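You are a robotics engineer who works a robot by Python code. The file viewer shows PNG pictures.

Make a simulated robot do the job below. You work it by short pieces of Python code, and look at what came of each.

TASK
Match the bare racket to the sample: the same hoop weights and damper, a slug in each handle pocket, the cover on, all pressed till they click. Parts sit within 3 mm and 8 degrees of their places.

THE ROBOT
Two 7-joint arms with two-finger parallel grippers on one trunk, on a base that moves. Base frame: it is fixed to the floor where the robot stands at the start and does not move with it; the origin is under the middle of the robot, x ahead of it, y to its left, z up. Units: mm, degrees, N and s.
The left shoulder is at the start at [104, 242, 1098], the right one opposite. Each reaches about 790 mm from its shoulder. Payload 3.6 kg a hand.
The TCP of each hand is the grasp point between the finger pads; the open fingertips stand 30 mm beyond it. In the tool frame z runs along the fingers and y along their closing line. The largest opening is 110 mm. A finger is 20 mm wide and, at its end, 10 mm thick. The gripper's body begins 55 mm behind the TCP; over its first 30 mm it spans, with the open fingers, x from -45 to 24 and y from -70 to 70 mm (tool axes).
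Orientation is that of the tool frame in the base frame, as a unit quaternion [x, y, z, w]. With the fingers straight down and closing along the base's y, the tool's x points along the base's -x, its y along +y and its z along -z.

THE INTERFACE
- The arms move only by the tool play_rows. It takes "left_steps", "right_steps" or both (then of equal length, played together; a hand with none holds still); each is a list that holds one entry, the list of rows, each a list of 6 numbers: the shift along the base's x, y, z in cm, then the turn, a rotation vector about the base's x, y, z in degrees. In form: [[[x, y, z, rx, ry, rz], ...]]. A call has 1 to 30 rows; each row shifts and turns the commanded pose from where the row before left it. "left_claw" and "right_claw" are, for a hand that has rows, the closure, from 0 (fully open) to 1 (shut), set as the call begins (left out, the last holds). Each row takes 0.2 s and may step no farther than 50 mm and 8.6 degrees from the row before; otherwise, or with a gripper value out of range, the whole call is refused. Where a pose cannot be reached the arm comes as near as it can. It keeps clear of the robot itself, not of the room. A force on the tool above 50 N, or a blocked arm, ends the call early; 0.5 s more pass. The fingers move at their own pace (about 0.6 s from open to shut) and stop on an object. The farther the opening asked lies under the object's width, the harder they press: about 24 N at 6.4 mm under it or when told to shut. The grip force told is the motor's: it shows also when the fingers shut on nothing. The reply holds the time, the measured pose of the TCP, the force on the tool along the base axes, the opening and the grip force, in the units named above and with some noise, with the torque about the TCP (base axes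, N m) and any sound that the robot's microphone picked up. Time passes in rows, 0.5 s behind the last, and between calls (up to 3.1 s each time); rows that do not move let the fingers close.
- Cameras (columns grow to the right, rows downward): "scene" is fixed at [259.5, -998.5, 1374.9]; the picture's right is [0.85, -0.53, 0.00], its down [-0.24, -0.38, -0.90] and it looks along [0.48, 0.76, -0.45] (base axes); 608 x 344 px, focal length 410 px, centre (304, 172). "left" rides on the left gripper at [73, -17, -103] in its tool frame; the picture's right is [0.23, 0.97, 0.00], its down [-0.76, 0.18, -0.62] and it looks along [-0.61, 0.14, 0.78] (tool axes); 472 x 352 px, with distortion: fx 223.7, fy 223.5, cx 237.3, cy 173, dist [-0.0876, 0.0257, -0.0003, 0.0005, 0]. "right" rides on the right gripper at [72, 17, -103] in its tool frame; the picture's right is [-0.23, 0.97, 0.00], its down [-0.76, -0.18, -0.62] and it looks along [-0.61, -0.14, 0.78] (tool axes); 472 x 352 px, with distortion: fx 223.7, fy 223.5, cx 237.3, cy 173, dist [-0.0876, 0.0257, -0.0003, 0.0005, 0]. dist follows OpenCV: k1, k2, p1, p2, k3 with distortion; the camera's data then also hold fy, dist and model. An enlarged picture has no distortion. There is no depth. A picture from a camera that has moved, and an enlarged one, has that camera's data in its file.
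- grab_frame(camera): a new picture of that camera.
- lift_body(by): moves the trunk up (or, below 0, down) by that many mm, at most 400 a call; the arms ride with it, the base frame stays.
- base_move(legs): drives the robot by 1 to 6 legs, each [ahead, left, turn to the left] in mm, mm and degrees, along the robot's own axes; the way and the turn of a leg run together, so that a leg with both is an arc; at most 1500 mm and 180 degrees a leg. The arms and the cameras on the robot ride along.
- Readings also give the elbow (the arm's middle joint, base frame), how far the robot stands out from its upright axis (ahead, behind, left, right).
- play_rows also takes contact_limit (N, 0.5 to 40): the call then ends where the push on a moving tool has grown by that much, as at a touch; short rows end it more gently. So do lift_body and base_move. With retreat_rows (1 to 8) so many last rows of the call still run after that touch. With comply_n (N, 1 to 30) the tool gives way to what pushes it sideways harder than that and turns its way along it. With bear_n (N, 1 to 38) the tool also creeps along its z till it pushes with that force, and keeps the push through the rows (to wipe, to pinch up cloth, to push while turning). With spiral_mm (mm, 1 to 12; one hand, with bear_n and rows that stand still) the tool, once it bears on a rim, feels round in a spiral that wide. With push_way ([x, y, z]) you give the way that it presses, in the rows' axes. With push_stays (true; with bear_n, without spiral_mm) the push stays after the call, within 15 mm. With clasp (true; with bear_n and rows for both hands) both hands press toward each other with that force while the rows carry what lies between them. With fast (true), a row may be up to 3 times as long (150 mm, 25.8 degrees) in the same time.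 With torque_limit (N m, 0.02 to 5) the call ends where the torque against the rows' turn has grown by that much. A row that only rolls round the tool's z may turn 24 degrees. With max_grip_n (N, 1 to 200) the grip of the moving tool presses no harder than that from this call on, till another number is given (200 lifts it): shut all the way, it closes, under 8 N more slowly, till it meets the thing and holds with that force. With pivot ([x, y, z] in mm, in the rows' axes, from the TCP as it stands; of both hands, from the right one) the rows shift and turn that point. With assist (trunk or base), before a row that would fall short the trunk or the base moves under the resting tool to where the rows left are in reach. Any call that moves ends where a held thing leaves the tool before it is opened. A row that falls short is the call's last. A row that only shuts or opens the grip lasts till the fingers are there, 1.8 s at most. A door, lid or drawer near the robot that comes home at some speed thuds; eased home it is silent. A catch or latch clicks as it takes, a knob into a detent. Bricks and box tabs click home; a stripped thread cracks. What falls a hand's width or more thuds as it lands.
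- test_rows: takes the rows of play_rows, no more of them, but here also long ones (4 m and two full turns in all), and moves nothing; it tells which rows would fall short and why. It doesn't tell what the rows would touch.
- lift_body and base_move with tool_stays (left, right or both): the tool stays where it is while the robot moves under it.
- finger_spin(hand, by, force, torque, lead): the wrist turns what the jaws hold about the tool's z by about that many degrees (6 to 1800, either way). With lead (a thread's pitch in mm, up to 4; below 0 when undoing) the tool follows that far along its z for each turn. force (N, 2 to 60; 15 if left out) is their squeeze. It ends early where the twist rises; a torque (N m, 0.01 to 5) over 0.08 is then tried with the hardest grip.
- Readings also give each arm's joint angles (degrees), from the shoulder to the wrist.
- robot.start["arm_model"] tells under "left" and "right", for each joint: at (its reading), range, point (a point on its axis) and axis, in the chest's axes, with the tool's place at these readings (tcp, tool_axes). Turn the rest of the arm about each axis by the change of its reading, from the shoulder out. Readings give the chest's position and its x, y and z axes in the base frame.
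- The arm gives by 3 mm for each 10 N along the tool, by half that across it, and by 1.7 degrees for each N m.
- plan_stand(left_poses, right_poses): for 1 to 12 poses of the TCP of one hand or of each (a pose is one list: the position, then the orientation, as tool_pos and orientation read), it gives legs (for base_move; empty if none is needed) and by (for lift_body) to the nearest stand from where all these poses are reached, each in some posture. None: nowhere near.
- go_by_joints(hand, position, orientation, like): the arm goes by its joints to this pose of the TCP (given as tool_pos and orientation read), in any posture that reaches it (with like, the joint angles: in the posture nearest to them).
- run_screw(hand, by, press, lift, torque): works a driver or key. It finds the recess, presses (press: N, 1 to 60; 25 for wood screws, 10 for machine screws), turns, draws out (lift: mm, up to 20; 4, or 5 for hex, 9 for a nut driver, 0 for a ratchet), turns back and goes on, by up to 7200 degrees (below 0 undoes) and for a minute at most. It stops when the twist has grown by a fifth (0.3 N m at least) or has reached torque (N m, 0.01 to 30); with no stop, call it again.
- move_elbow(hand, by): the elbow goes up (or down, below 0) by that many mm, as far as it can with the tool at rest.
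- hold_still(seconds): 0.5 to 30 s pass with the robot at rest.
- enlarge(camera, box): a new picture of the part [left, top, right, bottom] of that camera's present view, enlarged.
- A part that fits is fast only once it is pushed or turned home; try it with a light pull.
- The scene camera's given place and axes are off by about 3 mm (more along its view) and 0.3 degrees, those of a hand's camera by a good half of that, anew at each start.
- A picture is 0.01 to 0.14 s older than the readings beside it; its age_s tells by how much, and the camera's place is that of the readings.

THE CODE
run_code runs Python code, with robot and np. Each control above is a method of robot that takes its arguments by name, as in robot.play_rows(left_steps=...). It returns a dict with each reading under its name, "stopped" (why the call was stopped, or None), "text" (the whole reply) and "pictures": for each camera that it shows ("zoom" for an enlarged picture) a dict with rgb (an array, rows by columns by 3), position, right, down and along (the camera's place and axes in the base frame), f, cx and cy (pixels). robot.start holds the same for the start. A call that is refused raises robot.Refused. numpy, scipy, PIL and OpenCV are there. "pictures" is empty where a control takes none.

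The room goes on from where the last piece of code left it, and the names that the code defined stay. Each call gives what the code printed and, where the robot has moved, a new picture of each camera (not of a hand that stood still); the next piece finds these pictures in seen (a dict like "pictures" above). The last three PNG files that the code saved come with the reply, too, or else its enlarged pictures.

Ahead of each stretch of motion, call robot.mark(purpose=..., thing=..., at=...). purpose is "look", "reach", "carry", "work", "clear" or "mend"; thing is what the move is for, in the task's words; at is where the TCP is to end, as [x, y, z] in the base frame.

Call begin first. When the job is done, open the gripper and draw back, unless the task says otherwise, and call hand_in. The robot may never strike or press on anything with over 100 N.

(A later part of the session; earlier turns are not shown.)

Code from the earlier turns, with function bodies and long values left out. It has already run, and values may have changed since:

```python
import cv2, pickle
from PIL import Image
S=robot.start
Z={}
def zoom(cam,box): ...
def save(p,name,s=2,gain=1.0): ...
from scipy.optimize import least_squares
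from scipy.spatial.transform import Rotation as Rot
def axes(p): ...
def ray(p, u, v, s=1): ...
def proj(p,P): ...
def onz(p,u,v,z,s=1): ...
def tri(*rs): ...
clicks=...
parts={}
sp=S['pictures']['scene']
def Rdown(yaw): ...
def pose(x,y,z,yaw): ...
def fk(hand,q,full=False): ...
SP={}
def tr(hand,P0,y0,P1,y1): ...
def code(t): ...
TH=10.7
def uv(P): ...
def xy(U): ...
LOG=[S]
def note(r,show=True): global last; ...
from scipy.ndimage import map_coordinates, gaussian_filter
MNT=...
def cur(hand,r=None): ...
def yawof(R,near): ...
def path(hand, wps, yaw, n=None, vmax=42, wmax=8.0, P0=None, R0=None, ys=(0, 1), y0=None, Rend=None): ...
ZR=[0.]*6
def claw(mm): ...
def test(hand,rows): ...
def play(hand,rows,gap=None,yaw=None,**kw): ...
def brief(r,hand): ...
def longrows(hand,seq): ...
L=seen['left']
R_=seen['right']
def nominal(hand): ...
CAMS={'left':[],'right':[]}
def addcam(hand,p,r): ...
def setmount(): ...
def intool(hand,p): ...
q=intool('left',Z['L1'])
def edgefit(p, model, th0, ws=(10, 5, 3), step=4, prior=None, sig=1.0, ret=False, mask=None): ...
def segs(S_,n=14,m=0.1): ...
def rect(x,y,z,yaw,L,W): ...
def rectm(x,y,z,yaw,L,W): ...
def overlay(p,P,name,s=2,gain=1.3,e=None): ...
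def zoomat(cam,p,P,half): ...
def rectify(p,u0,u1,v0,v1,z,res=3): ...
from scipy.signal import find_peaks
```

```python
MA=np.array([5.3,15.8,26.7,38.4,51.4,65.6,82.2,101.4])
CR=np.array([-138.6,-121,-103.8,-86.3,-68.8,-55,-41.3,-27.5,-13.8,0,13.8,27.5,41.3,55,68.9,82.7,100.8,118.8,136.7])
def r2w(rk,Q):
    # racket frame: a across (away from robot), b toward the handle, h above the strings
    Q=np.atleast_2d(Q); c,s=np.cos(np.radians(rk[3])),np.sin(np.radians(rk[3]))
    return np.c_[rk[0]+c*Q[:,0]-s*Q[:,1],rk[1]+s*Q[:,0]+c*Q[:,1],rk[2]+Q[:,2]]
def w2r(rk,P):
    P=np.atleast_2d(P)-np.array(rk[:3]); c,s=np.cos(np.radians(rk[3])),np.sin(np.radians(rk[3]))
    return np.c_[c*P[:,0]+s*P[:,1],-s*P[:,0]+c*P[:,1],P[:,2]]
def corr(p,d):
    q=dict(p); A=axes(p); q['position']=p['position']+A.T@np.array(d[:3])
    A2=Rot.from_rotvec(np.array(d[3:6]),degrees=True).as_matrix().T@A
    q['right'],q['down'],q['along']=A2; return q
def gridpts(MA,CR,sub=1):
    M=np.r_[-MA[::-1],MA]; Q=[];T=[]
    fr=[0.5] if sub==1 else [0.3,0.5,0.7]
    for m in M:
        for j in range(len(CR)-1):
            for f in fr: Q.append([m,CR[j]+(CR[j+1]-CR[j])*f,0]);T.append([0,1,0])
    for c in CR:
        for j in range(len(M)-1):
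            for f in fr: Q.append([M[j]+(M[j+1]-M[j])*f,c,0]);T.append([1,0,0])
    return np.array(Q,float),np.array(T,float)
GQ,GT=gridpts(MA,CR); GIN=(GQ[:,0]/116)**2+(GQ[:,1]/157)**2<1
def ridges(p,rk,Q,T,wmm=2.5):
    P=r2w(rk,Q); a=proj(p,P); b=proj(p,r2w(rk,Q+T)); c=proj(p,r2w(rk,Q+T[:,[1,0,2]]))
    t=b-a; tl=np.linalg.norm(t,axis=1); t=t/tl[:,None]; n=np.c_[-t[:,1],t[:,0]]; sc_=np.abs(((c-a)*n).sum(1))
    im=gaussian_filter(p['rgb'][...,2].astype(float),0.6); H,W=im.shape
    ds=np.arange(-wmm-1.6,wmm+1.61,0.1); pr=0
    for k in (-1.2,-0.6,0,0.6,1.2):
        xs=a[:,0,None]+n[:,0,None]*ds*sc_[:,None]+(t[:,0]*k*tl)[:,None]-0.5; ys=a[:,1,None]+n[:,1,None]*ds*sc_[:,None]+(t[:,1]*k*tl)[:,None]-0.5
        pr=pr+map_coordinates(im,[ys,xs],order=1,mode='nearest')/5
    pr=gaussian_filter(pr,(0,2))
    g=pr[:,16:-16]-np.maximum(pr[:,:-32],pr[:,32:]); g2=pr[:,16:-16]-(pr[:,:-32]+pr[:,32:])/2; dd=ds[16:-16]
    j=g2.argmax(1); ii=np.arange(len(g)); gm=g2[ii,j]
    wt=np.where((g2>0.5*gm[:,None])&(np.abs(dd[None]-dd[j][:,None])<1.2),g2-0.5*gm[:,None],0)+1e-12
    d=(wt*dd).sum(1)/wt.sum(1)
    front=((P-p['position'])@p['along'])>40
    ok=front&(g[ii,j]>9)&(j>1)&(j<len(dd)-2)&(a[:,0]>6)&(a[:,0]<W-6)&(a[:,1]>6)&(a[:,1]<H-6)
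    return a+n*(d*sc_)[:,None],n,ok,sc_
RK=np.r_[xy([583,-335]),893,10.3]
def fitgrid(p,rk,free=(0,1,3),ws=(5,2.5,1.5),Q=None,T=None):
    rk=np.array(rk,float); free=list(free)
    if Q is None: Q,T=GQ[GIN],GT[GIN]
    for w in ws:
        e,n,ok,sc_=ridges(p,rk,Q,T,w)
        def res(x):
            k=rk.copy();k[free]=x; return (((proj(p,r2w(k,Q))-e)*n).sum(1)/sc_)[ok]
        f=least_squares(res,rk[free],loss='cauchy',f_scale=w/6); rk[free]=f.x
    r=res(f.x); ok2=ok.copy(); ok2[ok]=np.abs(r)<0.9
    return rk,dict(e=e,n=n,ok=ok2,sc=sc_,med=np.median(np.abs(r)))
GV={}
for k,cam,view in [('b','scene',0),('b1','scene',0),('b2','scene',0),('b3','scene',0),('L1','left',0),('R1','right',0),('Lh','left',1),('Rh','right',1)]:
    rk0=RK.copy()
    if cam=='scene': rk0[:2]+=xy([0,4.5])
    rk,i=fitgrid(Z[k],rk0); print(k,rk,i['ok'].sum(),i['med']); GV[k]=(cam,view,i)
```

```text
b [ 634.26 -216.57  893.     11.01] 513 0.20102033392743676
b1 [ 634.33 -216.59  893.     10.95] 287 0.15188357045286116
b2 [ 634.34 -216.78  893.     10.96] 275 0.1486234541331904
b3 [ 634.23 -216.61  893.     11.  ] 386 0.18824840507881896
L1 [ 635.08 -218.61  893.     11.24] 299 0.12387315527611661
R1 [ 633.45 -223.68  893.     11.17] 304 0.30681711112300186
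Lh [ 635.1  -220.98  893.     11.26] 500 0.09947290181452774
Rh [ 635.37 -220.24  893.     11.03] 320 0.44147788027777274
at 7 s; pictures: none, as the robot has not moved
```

```python
FING=[('right',Z['a2'],34.0,[((322,395),1,-1),((395,603),-1,-1),((786,294),1,1)]),
('right',Z['Rh'],110,[((349,578),1,1),((349,708),-1,1)]),
('right',Z['R1'],110,[((987,107),1,1),((987,265),-1,1),((12,316),1,-1),((80,445),-1,-1)]),
('left',Z['a1'],34.0,[((560,589),1,-1),((820,646),1,1),((781,765),-1,1)]),
('left',Z['L2'],110,[((934,378),1,1),((838,553),-1,1)]),
('left',Z['L1'],110,[((968,367),1,-1),((970,520),-1,-1)])]
# clip tops seen in several views
RECT=[]
def addrect(name,p,cam,view,x,y,yaw,ws=(8,4,2)):
    m=lambda t:rectm(t[0],t[1],861,t[2],20.8,17.7)
    th,i=edgefit(p,m,[x,y,yaw],ws=ws); print(name,cam,view,th,round(i['med'],2),i['n'])
    if i['med']<0.7 and i['n']>40: RECT.append((name,p,cam,view,i,th))
addrect('W4',Z['cright'],'right',2,583.5,-577.2,96)
addrect('Y6b',Z['cleft'],'left',2,674,12.5,46.8)
for k in ['W4','R4','Y4','Y3','W2','W3','Y2','R1','R3','Y5']: addrect(k,Z[clicks[k][0]],'scene',0,*parts[k],ws=(4,2))
for k,im in [('W4','Rp'),('R4','Rp'),('Y4','Rp'),('Y3','Rp2'),('W2','Rp2'),('W3','Rp2'),('Y2','Rp2'),('R1','Rp2'),('R3','Rp2')]: addrect(k,Z[im],'right',1,*parts[k],ws=(10,5,2))
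addrect('Y5',Z['Lp'],'left',1,*(parts['Y5']+[0,-4,0]),ws=(10,5,2))
addrect('Y6',Z['Ly'],'left',1,688.8,69.4,38); addrect('Y6',Z['L2'],'left',0,688.2,72.3,38)
names=sorted({r[0] for r in RECT}); views=[('left',0),('left',1),('left',2),('right',0),('right',1),('right',2)]
x0=np.r_[np.zeros(18),np.zeros(36),[634.8,-219,893,11.1],MA,CR,[19.3,1.8,20.8,17.7,861],np.concatenate([[r[5] for r in RECT if r[0]==n][0] for n in names])]
ci=dict(scene=0,left=6,right=12)
def unpack(x):
    return x[:18],x[18:54].reshape(6,6),x[54:58],x[58:66],x[66:85],x[85:90],x[90:].reshape(-1,3)
def BAres(x,sv=(0.6,0.1),verbose=False):
    C,V,rk,ma,cr,(fw,fb,cl,cw,cz),pp=unpack(x); out=[]
    def cam(p,c,v): return corr(p,C[ci[c]:ci[c]+6]+(V[views.index((c,v))] if c!='scene' else 0))
    Q=gridpts(ma,cr)[0][GIN]; P=r2w(rk,Q)
    for k,(c,v,i) in GV.items():
        r=((proj(cam(Z[k],c,v),P)-i['e'])*i['n']).sum(1)[i['ok']]/i['sc'][i['ok']]; out.append(r/0.4)
        if verbose: print(k,r.std())
    for h,p,gap,cs in FING:
        q=corr(intool(h,p),C[ci[h]:ci[h]+6])
        for c,sx,sy in cs:
            r=(proj(q,[sx*fw/2,sy*(gap+fb)/2,30])[0]-np.array(c)/2.5)/p['f']*150; out.append(r/0.15)
            if verbose: print(h,r)
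    for n,p,c,v,i,_ in RECT:
        t=pp[names.index(n)]; P=rectm(t[0],t[1],cz,t[2],cl,cw)[0][i['ok']]
        r=((proj(cam(p,c,v),P)-i['e'])*i['nrm']).sum(1); out.append(r/1.2)
        if verbose: print(n,c,np.abs(r).mean())
    out+=[C[:3]/3.5,C[3:6]/0.3,C[6:9]/2,C[9:12]/0.2,C[12:15]/2,C[15:18]/0.2,(V[:,:3]/sv[0]).ravel(),(V[:,3:]/sv[1]).ravel(),[cr[9]/0.01,(fw-19.5)/0.4,(fb-1.6)/0.5]]
    return np.concatenate(out)
for sv in [(0.02,0.005),(0.6,0.1)]:
    f=least_squares(BAres,x0,args=(sv,),loss='soft_l1',f_scale=2,x_scale='jac',max_nfev=25); print('cost',f.cost)
    for a in unpack(f.x): print(np.array(a))
BAres(f.x,verbose=True); BX=f.x
```

```text
W4 right 2 [ 583.58 -577.05   96.  ] 0.66 56
Y6b left 2 [674.04  12.76  46.74] 1.19 56
W4 scene 0 [ 585.46 -575.31   96.12] 0.06 56
R4 scene 0 [ 604.1  -505.2     3.52] 0.12 56
Y4 scene 0 [ 699.82 -506.56  119.45] 0.09 56
Y3 scene 0 [ 750.94 -474.13   10.96] 0.12 56
W2 scene 0 [ 805.69 -477.59  178.19] 0.03 56
W3 scene 0 [ 832.94 -536.95   92.08] 0.05 56
Y2 scene 0 [ 841.17 -417.24  125.86] 0.04 56
R1 scene 0 [ 911.55 -362.11  153.25] 0.08 56
R3 scene 0 [ 902.98 -425.51   36.99] 0.1 56
Y5 scene 0 [679.33 381.06  57.16] 0.05 56
W4 right 1 [ 585.76 -581.99   96.08] 0.29 56
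R4 right 1 [ 604.74 -511.17    3.51] 0.1 56
Y4 right 1 [ 701.61 -512.3   119.37] 0.28 56
Y3 right 1 [ 753.39 -479.54   11.2 ] 0.22 56
W2 right 1 [ 808.97 -482.81  178.43] 0.34 56
W3 right 1 [ 836.5  -542.58   91.98] 0.33 56
Y2 right 1 [ 845.02 -421.86  125.67] 0.24 56
R1 right 1 [ 916.69 -366.    153.58] 0.13 56
R3 right 1 [ 907.79 -430.     37.51] 0.15 56
Y5 left 1 [679.22 376.88  58.01] 0.17 56
Y6 left 1 [688.95  69.36  37.53] 0.21 56
Y6 left 0 [688.62  72.39  37.23] 0.24 56
cost 528.0070594188766
[ 0.56  0.54 -4.34  0.05  0.04 -0.21  1.26  1.92 -0.84  0.12 -0.07  0.15  2.22 -1.4   2.75 -0.07  0.28 -0.09]
[[-0.01 -0.01 -0.01  0.01 -0.05 -0.  ]
 [ 0.03  0.01  0.01 -0.01  0.16  0.  ]
 [-0.    0.   -0.    0.    0.    0.  ]
 [ 0.02  0.02 -0.   -0.1   0.08  0.02]
 [-0.01 -0.04  0.    0.03 -0.05 -0.03]
 [ 0.01  0.02  0.   -0.    0.    0.  ]]
[ 634.4  -218.72  893.7    11.19]
[  5.21  15.81  26.77  38.61  51.62  66.06  82.5  101.57]
[-138.8  -121.38 -103.93  -86.51  -69.    -55.2   -41.39  -27.6   -13.82    0.     13.81   27.58   41.42   55.22   69.03   82.79  100.74  118.69  136.7 ]
[ 18.97   1.25  20.89  17.75 860.62]
[[ 915.31 -361.58  153.89]
 [ 906.87 -425.51   36.87]
 [ 605.39 -507.04    3.73]
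 [ 808.59 -478.22  178.41]
 [ 836.22 -537.73   92.26]
 [ 586.66 -577.25   96.24]
 [ 844.27 -417.45  126.04]
 [ 753.28 -475.09   11.26]
 [ 701.8  -507.88  119.63]
 [ 679.7   382.     57.5 ]
 [ 689.18   72.68   37.36]]
cost 207.1766030698569
[ 0.73  2.97 -4.45  0.18  0.03 -0.23  0.98  1.95 -1.79  0.09  0.01  0.09  2.25 -1.17  1.64 -0.03  0.19 -0.03]
[[ 0.16 -0.44 -0.33  0.04 -0.06  0.02]
 [ 0.26  0.07  0.22  0.01  0.1   0.07]
 [-0.    0.    0.   -0.    0.   -0.  ]
 [ 0.42  0.36  0.47 -0.04  0.09  0.06]
 [ 0.01 -0.24  0.33  0.01 -0.04 -0.09]
 [-0.04  1.1  -0.23 -0.07 -0.   -0.01]]
[ 634.26 -218.94  893.48   11.18]
[  5.22  15.84  26.8   38.68  51.7   66.17  82.64 101.73]
[-139.02 -121.58 -104.12  -86.66  -69.13  -55.3   -41.46  -27.64  -13.84    0.     13.83   27.62   41.49   55.31   69.13   82.92  100.91  118.9   136.93]
[ 19.13   1.75  20.97  17.83 860.74]
[[ 914.96 -362.07  153.88]
 [ 906.47 -426.     36.87]
 [ 604.85 -507.86    3.74]
 [ 808.1  -478.88  178.42]
 [ 835.68 -538.4    92.25]
 [ 586.18 -578.28   96.16]
 [ 843.85 -417.99  126.05]
 [ 752.79 -475.79   11.27]
 [ 701.28 -508.64  119.63]
 [ 679.69  383.16   57.56]
 [ 688.92   72.95   37.37]]
b 0.1838730725267025
b1 0.1175911877999772
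b2 0.13345038671973308
b3 0.16145444471047968
L1 0.11641089404771142
R1 0.10206991440433515
Lh 0.0830205922815383
Rh 0.10964846339668384
right [-0.09  0.07]
right [ 0.02 -0.08]
right [0.09 0.1 ]
right [-0.03 -0.06]
right [0.   0.74]
right [-0.02 -0.18]
right [ 0.01 -0.11]
right [-0.12 -0.02]
right [ 0.14 -0.1 ]
left [0.16 0.11]
left [ 0.02 -0.04]
left [-0.06 -0.57]
left [-0.1  -0.09]
left [0.1  0.23]
left [0.01 0.08]
left [-0.16  0.05]
W4 right 0.10309483040570741
W4 scene 0.1880830303571503
R4 scene 0.18393319596429875
Y4 scene 0.18266902744112248
Y3 scene 0.13796859334607062
W2 scene 0.05643059657239386
W3 scene 0.10690212870447609
Y2 scene 0.14229060324366008
R1 scene 0.24320872349940334
R3 scene 0.37778200077957275
Y5 scene 0.11862544769398266
W4 right 0.18312540948010173
R4 right 0.16583374185848346
Y4 right 0.11146265548225676
Y3 right 0.09532780606592968
W2 right 0.16825000735924947
W3 right 0.1623663182162142
Y2 right 0.16762244228973916
R1 right 0.24523142091037728
R3 right 0.10378961308136155
Y5 left 0.25998022479069194
Y6 left 0.1661976658395274
Y6 left 0.20863628046057206
at 7 s; pictures: none, as the robot has not moved
```

```python
C_,V_,RK,MA,CR,_,_=unpack(BX); RK=RK.copy()
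CAL={k:C_[i:i+6].copy() for k,i in ci.items()}
GQ,GT=gridpts(MA,CR); GIN=(GQ[:,0]/116)**2+(GQ[:,1]/157)**2<1
def vcam(k):
    c,v,_=GV[k]; return corr(Z[k],CAL[c]+(V_[views.index((c,v))] if c!='scene' else 0))
def ell(hp,t):
    a,b,b0=hp[:3]; C=np.c_[a*np.sin(t),b0-b*np.cos(t),0*t]; T=np.c_[a*np.cos(t),b*np.sin(t),0*t]; T/=np.linalg.norm(T,axis=1)[:,None]
    N=np.c_[T[:,1],-T[:,0],0*t]; return C,T,N   # t=0 at the tip, N outward
def sil(p,rk,hp,t,side):
    hw,hh,n=hp[3:6]; C,T,N=ell(hp,t); o=w2r(rk,p['position'])[0]; d=C-o
    dn=(d*N).sum(1);dz=d[:,2]; mx,mz=-dz*side,dn*side
    q=n/(n-1); A=np.abs(mx*hw)+1e-9;B=np.abs(mz*hh)+1e-9; D=(A**q+B**q)**(1/q)
    x=np.sign(mx)*hw*(A/D)**(q-1); z=np.sign(mz)*hh*(B/D)**(q-1)
    Q=C+N*x[:,None]; Q[:,2]=z+hp[6]; return r2w(rk,Q),r2w(rk,Q+T)-r2w(rk,Q)
HP=np.array([128,171,0,6,12,3.5,0.])
ts=np.radians(np.arange(-125,125,2.))
def hoopm(p,rk,hp,t=ts):
    a=sil(p,rk,hp,t,1);b=sil(p,rk,hp,t,-1); return np.vstack([a[0],b[0]]),np.vstack([a[1],b[1]])
keys=['Lh','Rh','R1','L1','b1','b2','b3']
for w in [(5,),(3,),(2,),(1.5,)]:
    obs=[]
    for k in keys:
        p=vcam(k); _,i=edgefit(p,lambda t:hoopm(p,RK,HP),[0.],ws=w,prior=lambda x:x); obs.append((p,i))
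    def res(h): return np.concatenate([((proj(p,hoopm(p,RK,h)[0][i['ok']])-i['e'])*i['nrm']).sum(1) for p,i in obs])
    f=least_squares(res,HP,loss='cauchy',f_scale=w[0]/6); HP=f.x; print(HP,np.median(np.abs(f.fun)))
for k,n in [('Rh','s1.png'),('b2','s2.png')]:
    p=vcam(k); overlay(p,hoopm(p,RK,HP)[0],n,s=2.5 if k=='Rh' else 2)
sm=np.array([[abs(uv(SP['f%d'%i])[0]-uv(SP['n%d'%i])[0])/2,uv((SP['f%d'%i]+SP['n%d'%i])/2)[1]+306] for i in range(1,8)])
print(sm,np.degrees(np.arctan2(sm[:,0]/HP[0],-sm[:,1]/HP[1])))
```

```text
[130.78 170.25  -1.26   5.12  11.45   6.11  -0.42] 1.048335415239467
[131.07 169.93  -1.61   5.28  11.46   5.48  -0.52] 0.6337853538207507
[131.14 169.87  -1.76   5.43  11.67   4.4   -0.47] 0.5568190085747728
[131.18 169.83  -1.88   5.57  11.92   3.68  -0.47] 0.5152850071185222
[[ 115.97   75.37]
 [ 124.74   40.55]
 [ 128.41    4.25]
 [ 126.12  -32.53]
 [ 102.69 -102.84]
 [  82.53 -130.98]
 [  18.89 -168.62]] [116.66 104.09  91.47  78.73  52.27  39.2    8.25]
at 7 s; pictures: s1.png, s2.png
```

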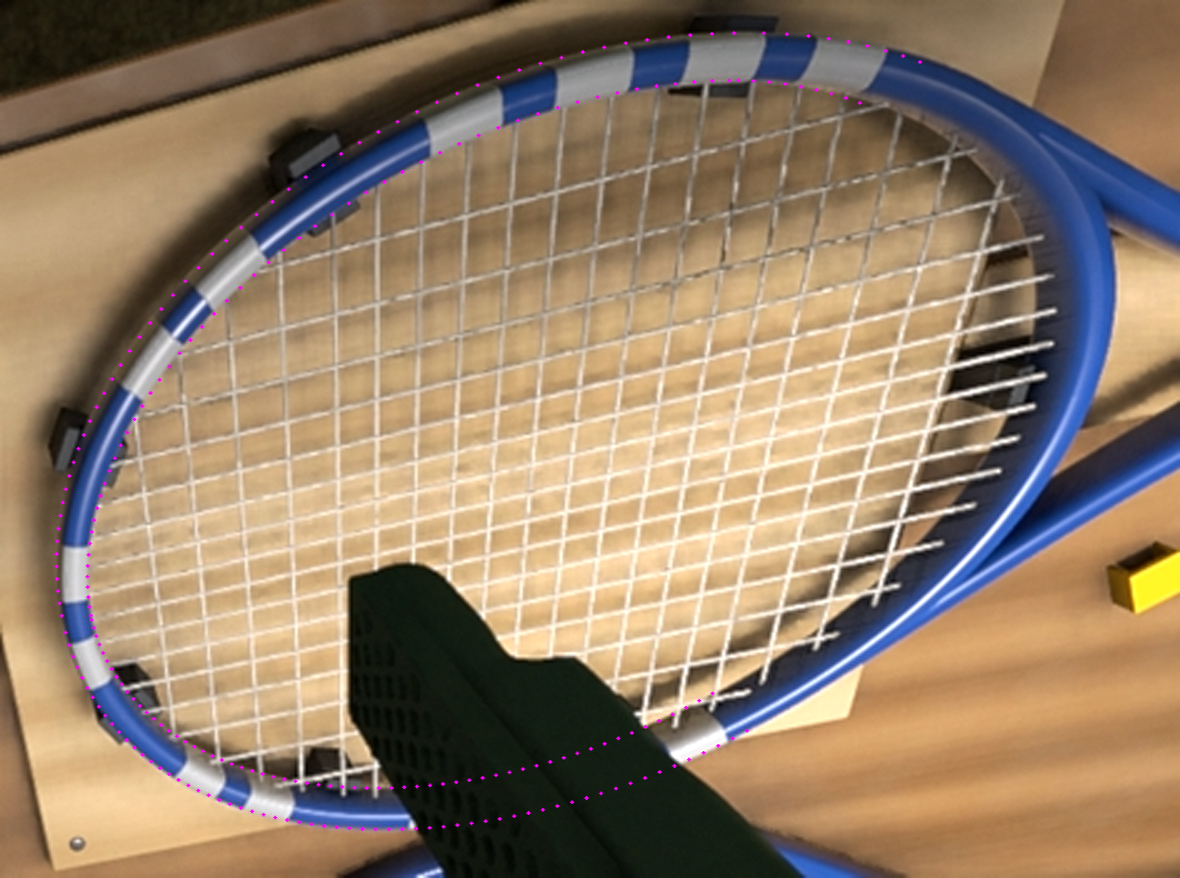

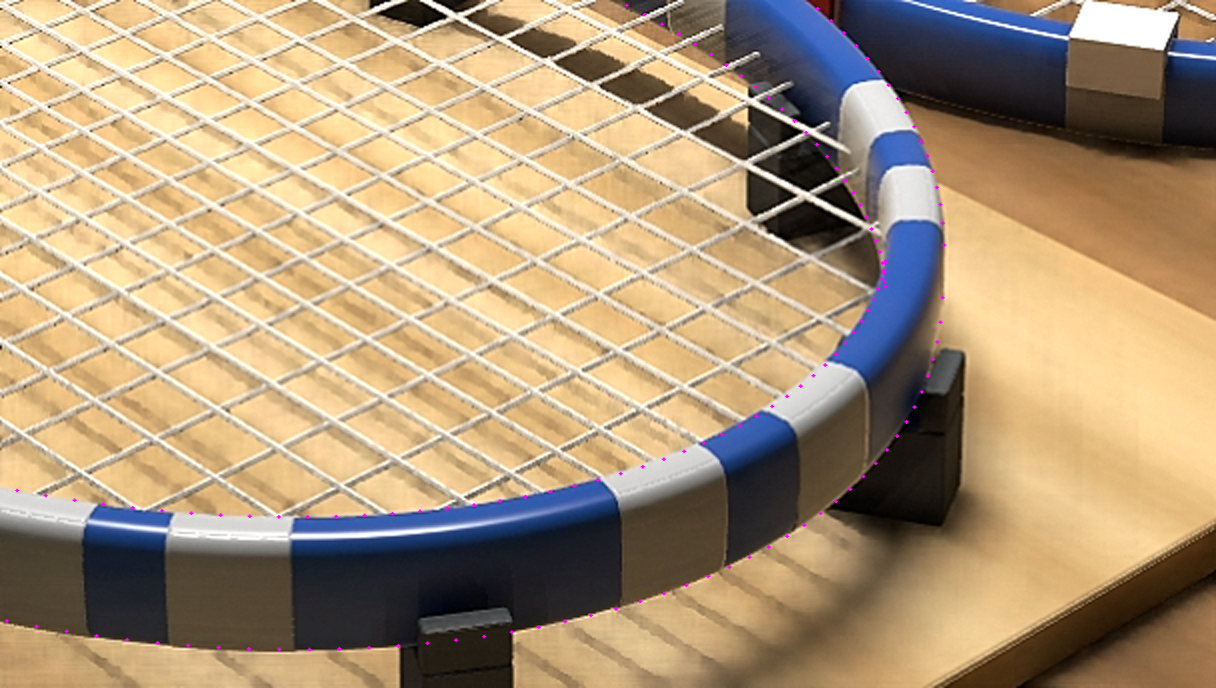

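```python
def ell(hp,t):
    def c(t):
        r=1+(hp[7]*np.cos(3*t)+hp[8]*np.cos(4*t))/150
        return np.c_[hp[0]*np.sin(t)*r,hp[2]-hp[1]*np.cos(t)*r,0*t]
    C=c(t); T=c(t+1e-4)-c(t-1e-4); T/=np.linalg.norm(T,axis=1)[:,None]
    return C,T,np.c_[T[:,1],-T[:,0],0*t]
HP=np.r_[HP[:7],0,0]
for w in [(5,),(4,),(3,),(2,),(1.5,),(1.5,)]:
    obs=[]
    for k in keys:
        p=vcam(k); _,i=edgefit(p,lambda t:hoopm(p,RK,HP),[0.],ws=w,prior=lambda x:x); obs.append((p,i))
    def res(h): return np.concatenate([((proj(p,hoopm(p,RK,h)[0][i['ok']])-i['e'])*i['nrm']).sum(1) for p,i in obs])
    f=least_squares(res,HP,loss='cauchy',f_scale=w[0]/5); HP=f.x; print(HP,np.median(np.abs(f.fun)))
ST=np.array([116.66,104.09,91.47,78.73,52.27,39.2,8.25])
def bandm(rk,hp,st,half,which=None):
    P=[];T=[]
    for sgn in (1,-1):
        for j,t in enumerate(st):
            if which is not None and ('f' if sgn>0 else 'n')+str(j+1) not in which: continue
            t=np.radians(sgn*t); sp_=np.linalg.norm(np.diff(ell(hp,np.array([t-1e-3,t+1e-3]))[0],axis=0))/2e-3
            C,Tt,N=ell(hp,np.array([t-half/sp_,t+half/sp_]))
            for c,n in zip(C,N):
                for x in np.linspace(-3.2,3.2,5):
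                    P.append(c+n*x+[0,0,hp[6]+hp[4]*(1-abs(x/hp[3])**hp[5])**(1/hp[5])]);T.append(n)
    P=np.array(P);T=np.array(T); return r2w(rk,P),r2w(rk,P+T)-r2w(rk,P)
B=np.r_[ST,11.]
for w in [(7,),(4,),(2,)]:
    obs=[]
    for k in keys:
        p=vcam(k); _,i=edgefit(p,lambda t:bandm(RK,HP,B[:7],B[7]),[0.],ws=w,prior=lambda x:x); obs.append((p,i))
    def res(b):
        P=bandm(RK,HP,b[:7],b[7])[0]
        return np.concatenate([((proj(p,P[i['ok']])-i['e'])*i['nrm']).sum(1) for p,i in obs])
    f=least_squares(res,B,loss='cauchy',f_scale=w[0]/5); B=f.x; print(B,np.median(np.abs(f.fun)))
print(ell(HP,np.radians(B[:7]))[0])
for k,n in [('Rh','s1.png'),('b2','s2.png'),('Lh','s3.png')]:
    p=vcam(k); overlay(p,np.vstack([hoopm(p,RK,HP)[0],bandm(RK,HP,B[:7],B[7])[0]]),n,s=2.5 if k!='b2' else 2)
```

```text
[130.73 172.72   0.51   5.4   11.71   4.59  -0.54  -0.89   0.03] 0.6116969960707745
[130.68 173.12   0.85   5.2   11.58   5.46  -0.56  -0.97   0.01] 0.5182901258667604
[130.68 173.3    0.93   5.31  11.72   4.72  -0.53  -1.06   0.02] 0.4742464534250783
[130.59 173.59   1.06   5.28  11.87   4.35  -0.52  -1.17   0.04] 0.3964591371241821
[130.5  174.07   1.37   5.23  11.93   4.24  -0.5   -1.34   0.11] 0.3728798950223247
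[130.48 174.13   1.43   5.17  11.88   4.46  -0.51  -1.36   0.12] 0.3761526726593163
[114.91 102.69  90.56  78.65  52.99  40.04   8.34  10.63] 0.3638569581859643
[114.87 102.7   90.55  78.63  53.05  40.1    8.34  10.58] 0.39334935526223724
[114.83 102.65  90.52  78.59  53.01  40.07   8.34  10.61] 0.3337637162367333
[[ 117.36   73.91    0.  ]
 [ 126.67   39.36    0.  ]
 [ 130.55    3.01    0.  ]
 [ 128.63  -33.22    0.  ]
 [ 105.03 -104.17    0.  ]
 [  84.32 -132.33    0.  ]
 [  18.78 -169.56    0.  ]]
at 7 s; pictures: s1.png, s2.png, s3.png
```

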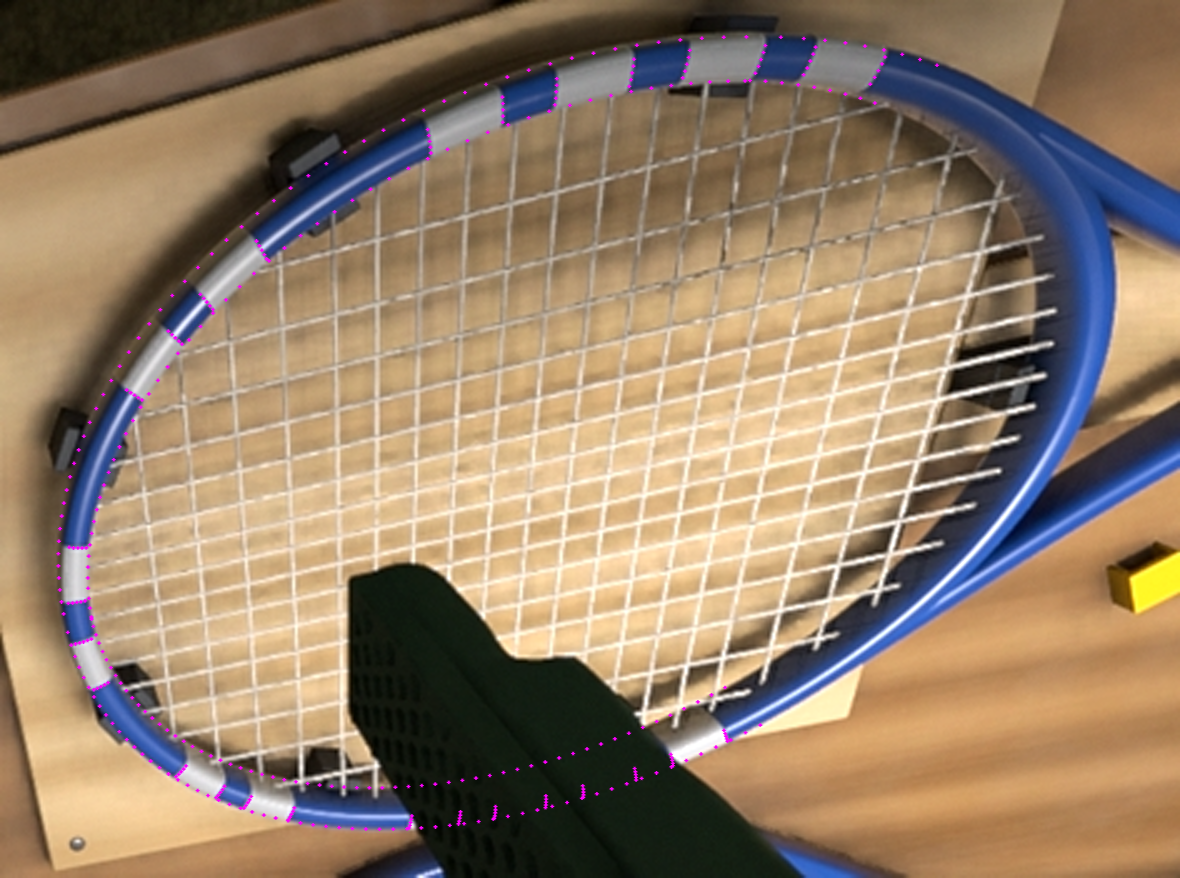

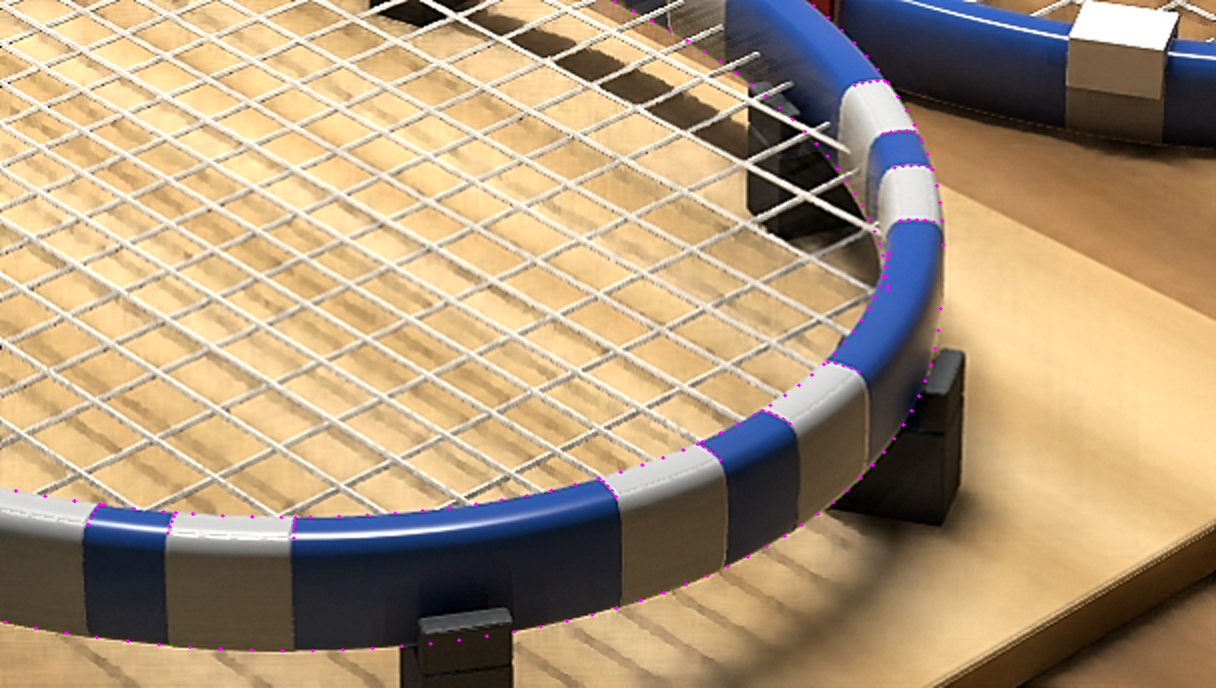

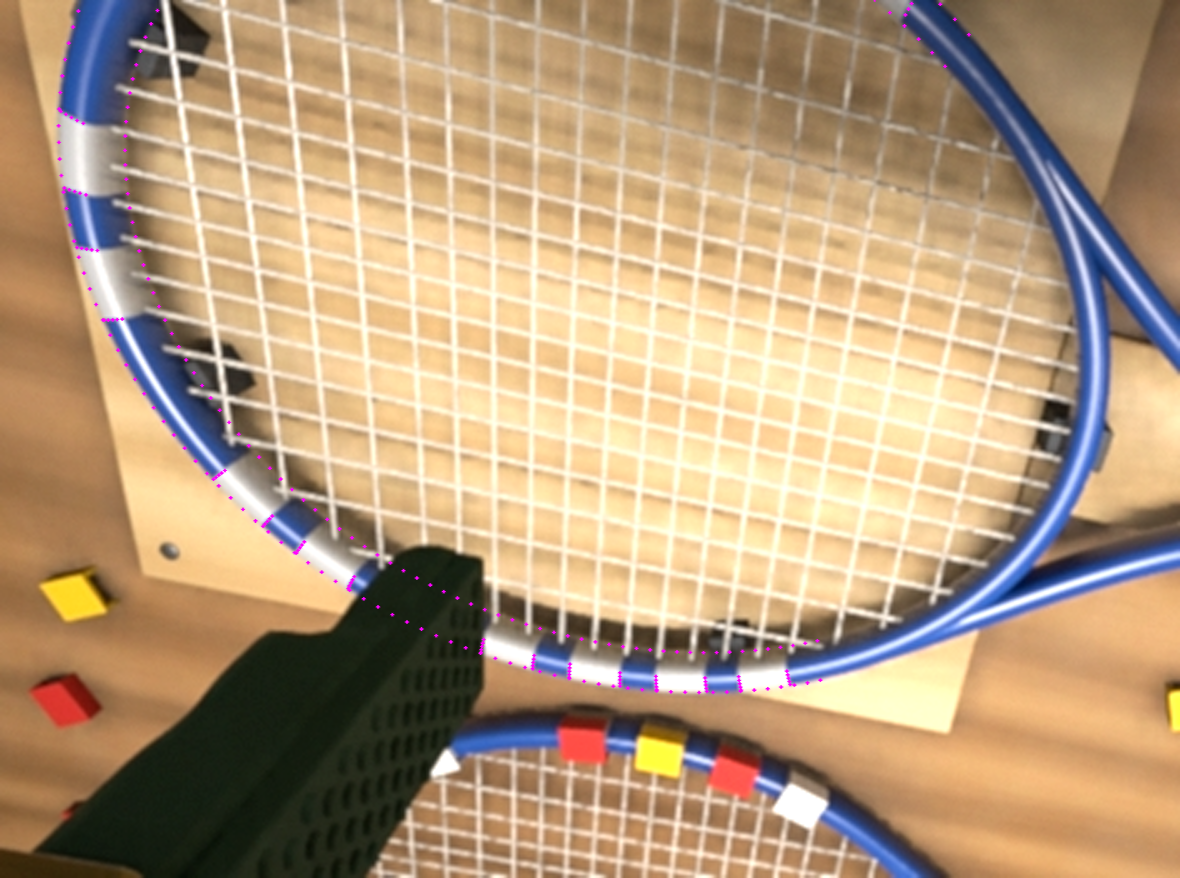

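```python
p=vcam('Lh'); print([uv(onz(p,*c,904,2.5))[:2] for c in [(1180,566),(1100,584),(1030,606),(960,634)]])
pl=corr(L,CAL['left']); print([uv(onz(pl,*c,895))[:2] for c in [(330,2),(360,30),(383,52)]])
def hcam(hand,p): return corr(p,CAL[hand])
def toolof(hand,p):
    t,A=MNT[hand]; Rm=axes(p).T@A; return p['position']-Rm@t,Rot.from_matrix(Rm)
CLZ=860.7
def fitclip(hand,z,x,y,yaw,ws=(14,7,3,2),name=None):
    q=hcam(hand,z); m=lambda t:rectm(t[0],t[1],t[3],t[2],20.97,17.83)
    th,i=edgefit(q,m,[x,y,yaw,CLZ],ws=ws,prior=lambda t:[(t[3]-CLZ)/0.8])
    if name: overlay(q,m(th)[0],name)
    return th,i
for h,g in [('left',(674,12.5,46.8)),('right',(586,-578,96))]:
    th,i=fitclip(h,Z['c'+h],*g); print(h,th,i['med'],toolof(h,Z['c'+h])[0],uv(th[:2]))
th,i=fitclip('left',Z['cleft'],674,12.5,46.8)
print([uv(c)[:2] for c in rect(th[0],th[1],0,th[2],20,2*(15+14))])
```

```text
[array([ 611.86, -104.27]), array([ 626.15, -132.82]), array([ 641.48, -157.49]), array([ 659.79, -182.12])]
[array([600.33, -67.29]), array([597.36, -45.26]), array([594.73, -26.  ])]
left [674.12  13.28  46.72 859.4 ] 0.08527420569291627 [686.36  73.54 924.06] [ 664.87 -112.11]
right [ 586.34 -577.48   96.13  859.52] 0.06987586011865425 [ 586.36 -573.6   922.78] [ 468.93 -676.3 ]
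[array([655.9 , -82.77]), array([ 690.01, -129.68]), array([ 673.83, -141.45]), array([639.72, -94.54])]
at 7 s; pictures: none, as the robot has not moved
```

```python
def est(hand):
    # tool pose from the readings and the camera's pose together
    p=robot.grab_frame(camera=hand)['pictures'][hand]
    return toolof(hand,p),p
robot.mark(purpose='reach',thing='yellow hoop weight',at=[674,13,882])
P0,R0=toolof('left',Z['cleft'])
rows=path('left',[[674.3,15,917],[674.1,13.3,900]],46.7,P0=P0,R0=R0,vmax=22)
r=play('left',rows,gap=30,yaw=46.7)
(P,R),p=est('left'); z=zoomat('left',p,[674.1,13.3,860],42)
th,i=fitclip('left',z,674.1,13.3,46.7,name='s1.png'); print(th,i['med'],P,yawof(R,46))
print(est('right')[0][0],r['right_tool_pos'])
```

```text
t 8.8 left [673.9  11.8 901.5] yaw 46.7 F [-0.6, -0.5, 0.0] T [-0.01, 0.01, 0.01] gap 30.2 grip 0.1 q [112.1, 38.3, -102.4, 101.9, -114.7, 98.0, -111.4] stop None
   >> left joints allow a turn about the tool's z of: [60.0, -310.0]
[673.9   13.57  46.57 859.92] 0.11811095494941193 [672.77  11.85 900.43] 46.582907196769895
[ 586.38 -573.62  922.79] [585.9, -574.1, 923.5]
at 9 s; pictures: scene, left, s1.png
```

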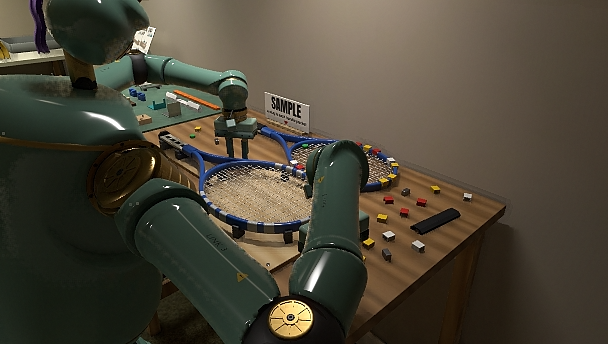

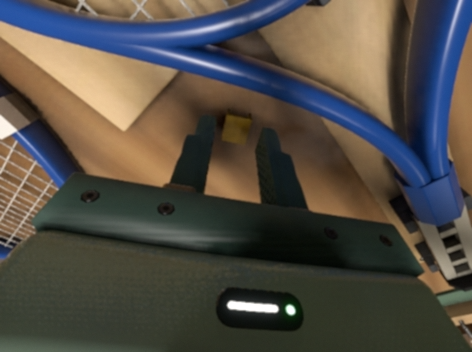

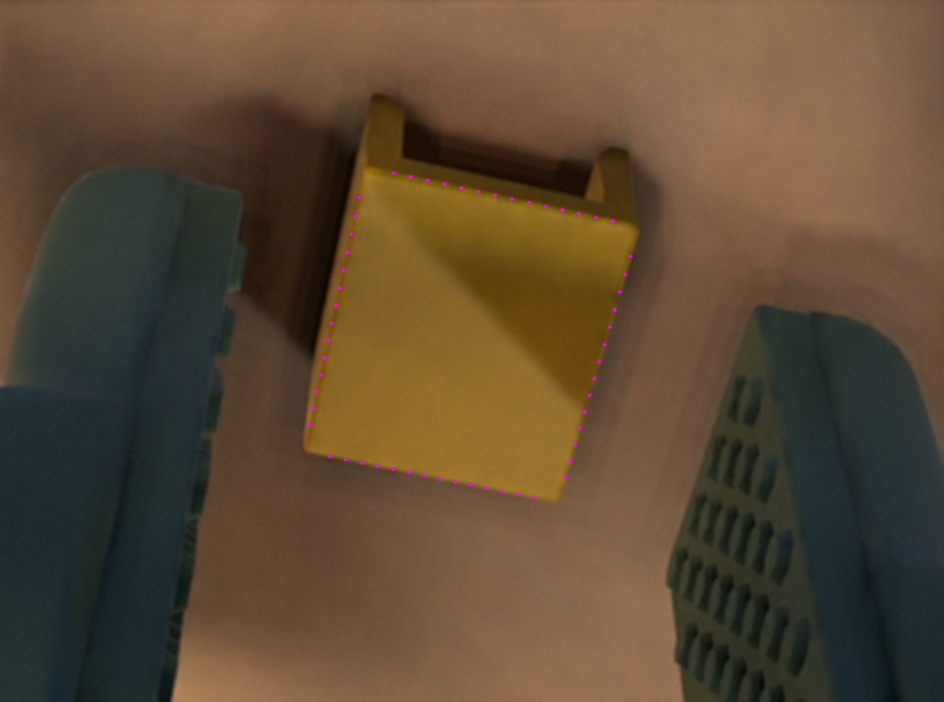

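```python
G=np.array([th[0],th[1],882.3])
rows=path('left',[G],th[2],P0=P,R0=R,n=3)
r=play('left',rows,yaw=th[2])
(P,R),p=est('left'); z=zoomat('left',p,[674.1,13.3,860],42)
th,i=fitclip('left',z,*th[:3],name='s1.png'); print(G,th,i['med'],P,yawof(R,46),R.as_matrix()[:,2]*57.3)
```

```text
t 9.9 left [676.3  15.  882.1] yaw 46.7 F [-0.1, 0.0, 0.5] T [0.03, 0.01, 0.0] gap 30.2 grip 0.0 q [110.0, 38.2, -103.0, 101.1, -115.6, 96.0, -111.0] stop None
   >> left joints allow a turn about the tool's z of: [60.0, -310.0]
[673.9   13.57 882.3 ] [675.31  13.09  46.53 860.8 ] 0.14180865475397472 [676.59  13.84 882.73] 46.609650808614646 [ -0.09  -0.13 -57.3 ]
at 10 s; pictures: scene, left, s1.png
```

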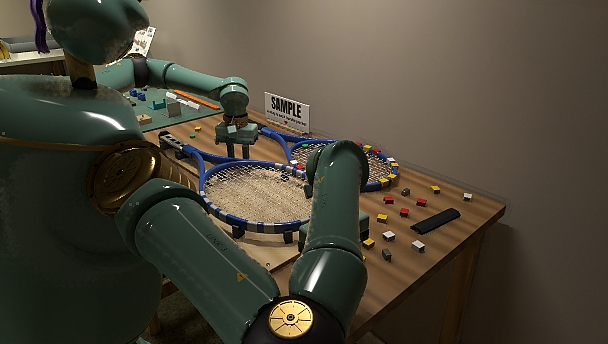

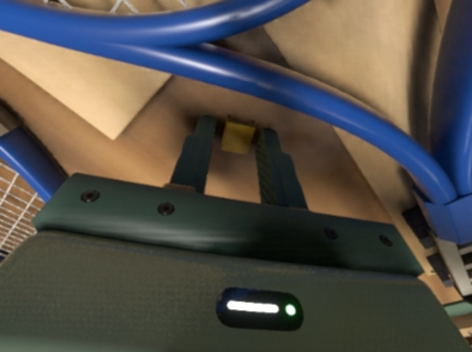

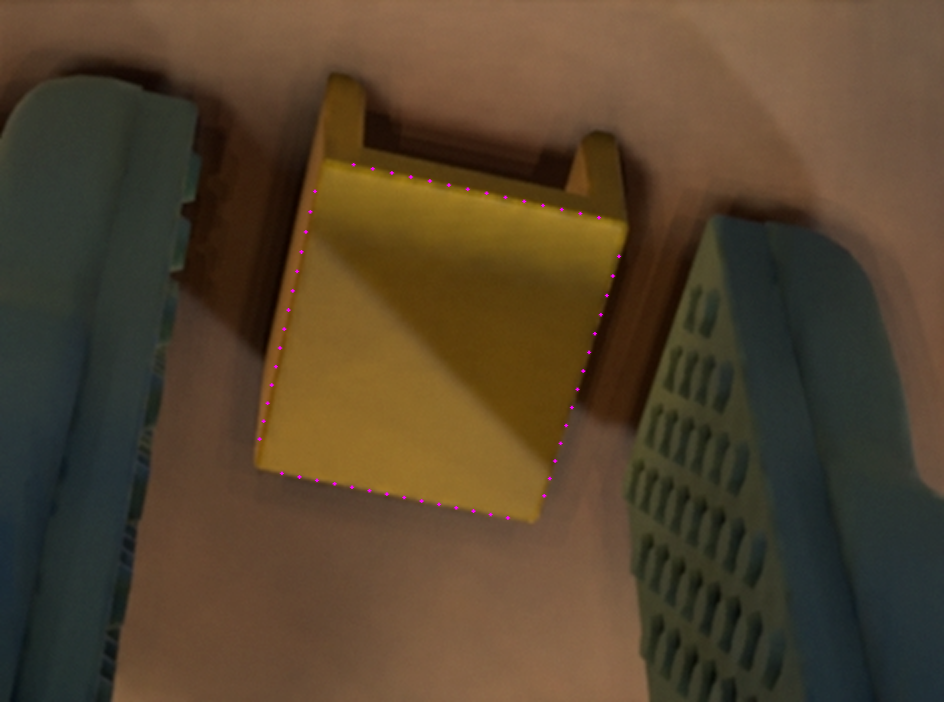

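```python
def seat(name,rk=None):
    rk=RK if rk is None else rk
    t=np.radians(B[int(name[1])-1])*(1 if name[0]=='f' else -1)
    C,T,N=ell(HP,np.array([t])); P=r2w(rk,C+[0,0,HP[6]+HP[4]])[0]
    return P,(np.degrees(np.arctan2(T[0,1],T[0,0]))+rk[3])%180
for s_ in 'nf':
    for j in range(1,8): print(s_+str(j),*seat(s_+str(j)))
CMD={}
def carry_rows(hand,P,R,tgt,yaw,zh,zc=975,zl=None):
    zl=zl or zc
    d=np.array(tgt[:2])-P[:2]
    return path(hand,[[P[0],P[1],zl],[tgt[0],tgt[1],zc],[tgt[0],tgt[1],zh]],yaw,P0=P,R0=R,ys=(0.1,0.9))
Sp,Sy=seat('n3')
rows=[ZR]*3+carry_rows('left',P,R,Sp,Sy,950)
print(len(rows),test('left',rows))
robot.mark(purpose='carry',thing='yellow hoop weight',at=[float(Sp[0]),float(Sp[1]),929])
r=play('left',rows,gap=0,yaw=Sy)
```

```text
n1 [ 504.79 -169.19  904.85] 81.55827048983132
n2 [ 502.36 -204.89  904.85] 90.5720695011783
n3 [ 505.6  -241.3   904.85] 99.61391843205503
n4 [ 514.51 -276.46  904.85] 108.9032281101949
n5 [ 551.42 -341.49  904.85] 131.20914705684865
n6 [ 577.19 -365.1   904.85] 144.16964913482016
n7 [ 648.7  -388.92  904.85] 0.8476382478975637
f1 [ 735.07 -123.68  904.85] 120.79816400082534
f2 [ 750.9  -155.77  904.85] 111.78436498947835
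f3 [ 761.75 -190.68  904.85] 102.74251605860162
f4 [ 766.89 -226.59  904.85] 93.45320638046175
f5 [ 757.49 -300.77  904.85] 71.14728743380799
f6 [ 742.63 -332.41  904.85] 58.18678535583648
f7 [ 685.55 -381.64  904.85] 21.50879624275908
15 every row is in reach
t 13.6 left [ 504.4 -241.3  951.1] yaw 99.7 F [-0.1, 0.7, -0.1] T [0.02, 0.03, 0.0] gap 17.2 grip 23.7 q [109.0, 1.8, -85.3, 118.8, -119.4, 112.2, -10.5] stop None
   >> left joints allow a turn about the tool's z of: [90.0, -210.0]
at 14 s; pictures: scene, left
```

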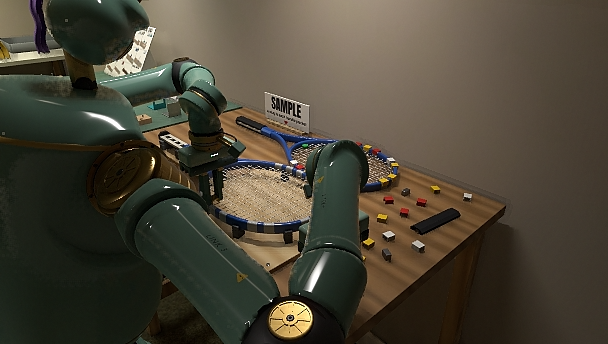

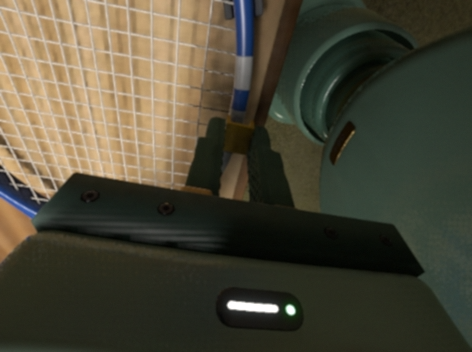

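```python
(P,R),p=est('left'); print(P,yawof(R,99),R.as_matrix()[:,2]*57.3)
zc=zoom('left',[196,100,280,163]); zh=zoom('left',[150,10,330,145]); zg=zoom('left',[20,0,260,180])
def inhand(hand,z,P,R,L=20.97,W=17.83,d0=22,name=None,ws=(14,7,3,2)):
    # top face of the held part, in the tool frame
    q=corr(intool(hand,z),CAL[hand]); m=lambda t:rectm(t[0],t[1],t[3],t[2],L,W)
    th,i=edgefit(q,m,[0,0,0,d0],ws=ws,prior=lambda t:[(t[3]-d0)/0.5])
    if name: overlay(q,m(th)[0],name,gain=2.5)
    return th,i
th,i=inhand('left',zc,P,R,name='s1.png'); print('in hand',th,i['med'],i['n'])
rk,i=fitgrid(hcam('left',zg),RK,free=(0,1,2,3),ws=(2.5,1.5,1.2)); print('grid',rk,rk-RK,i['ok'].sum(),i['med'])
rk2,i=fitgrid(hcam('left',p),RK,free=(0,1,2,3),ws=(2.5,1.5,1.2)); print('grid',rk2,rk2-RK,i['ok'].sum(),i['med'])
q=hcam('left',zh); t_=np.radians(-np.arange(50,125,1.))
overlay(q,np.vstack([hoopm(q,rk,HP,t_)[0],bandm(rk,HP,B[:7],B[7])[0]]),'s2.png',s=2.5,gain=2)
```

```text
[ 504.12 -242.26  950.45] 99.53652446060474 [ -0.2    0.43 -57.3 ]
in hand [ 0.38  0.58  0.51 22.54] 0.26645680874703487 49
grid [ 633.05 -219.64  893.49   11.13] [-1.21 -0.71  0.01 -0.05] 220 0.039926606785321624
grid [ 633.12 -219.53  893.29   11.13] [-1.14 -0.6  -0.19 -0.05] 218 0.06938144089477832
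at 14 s; pictures: s1.png, s2.png
```

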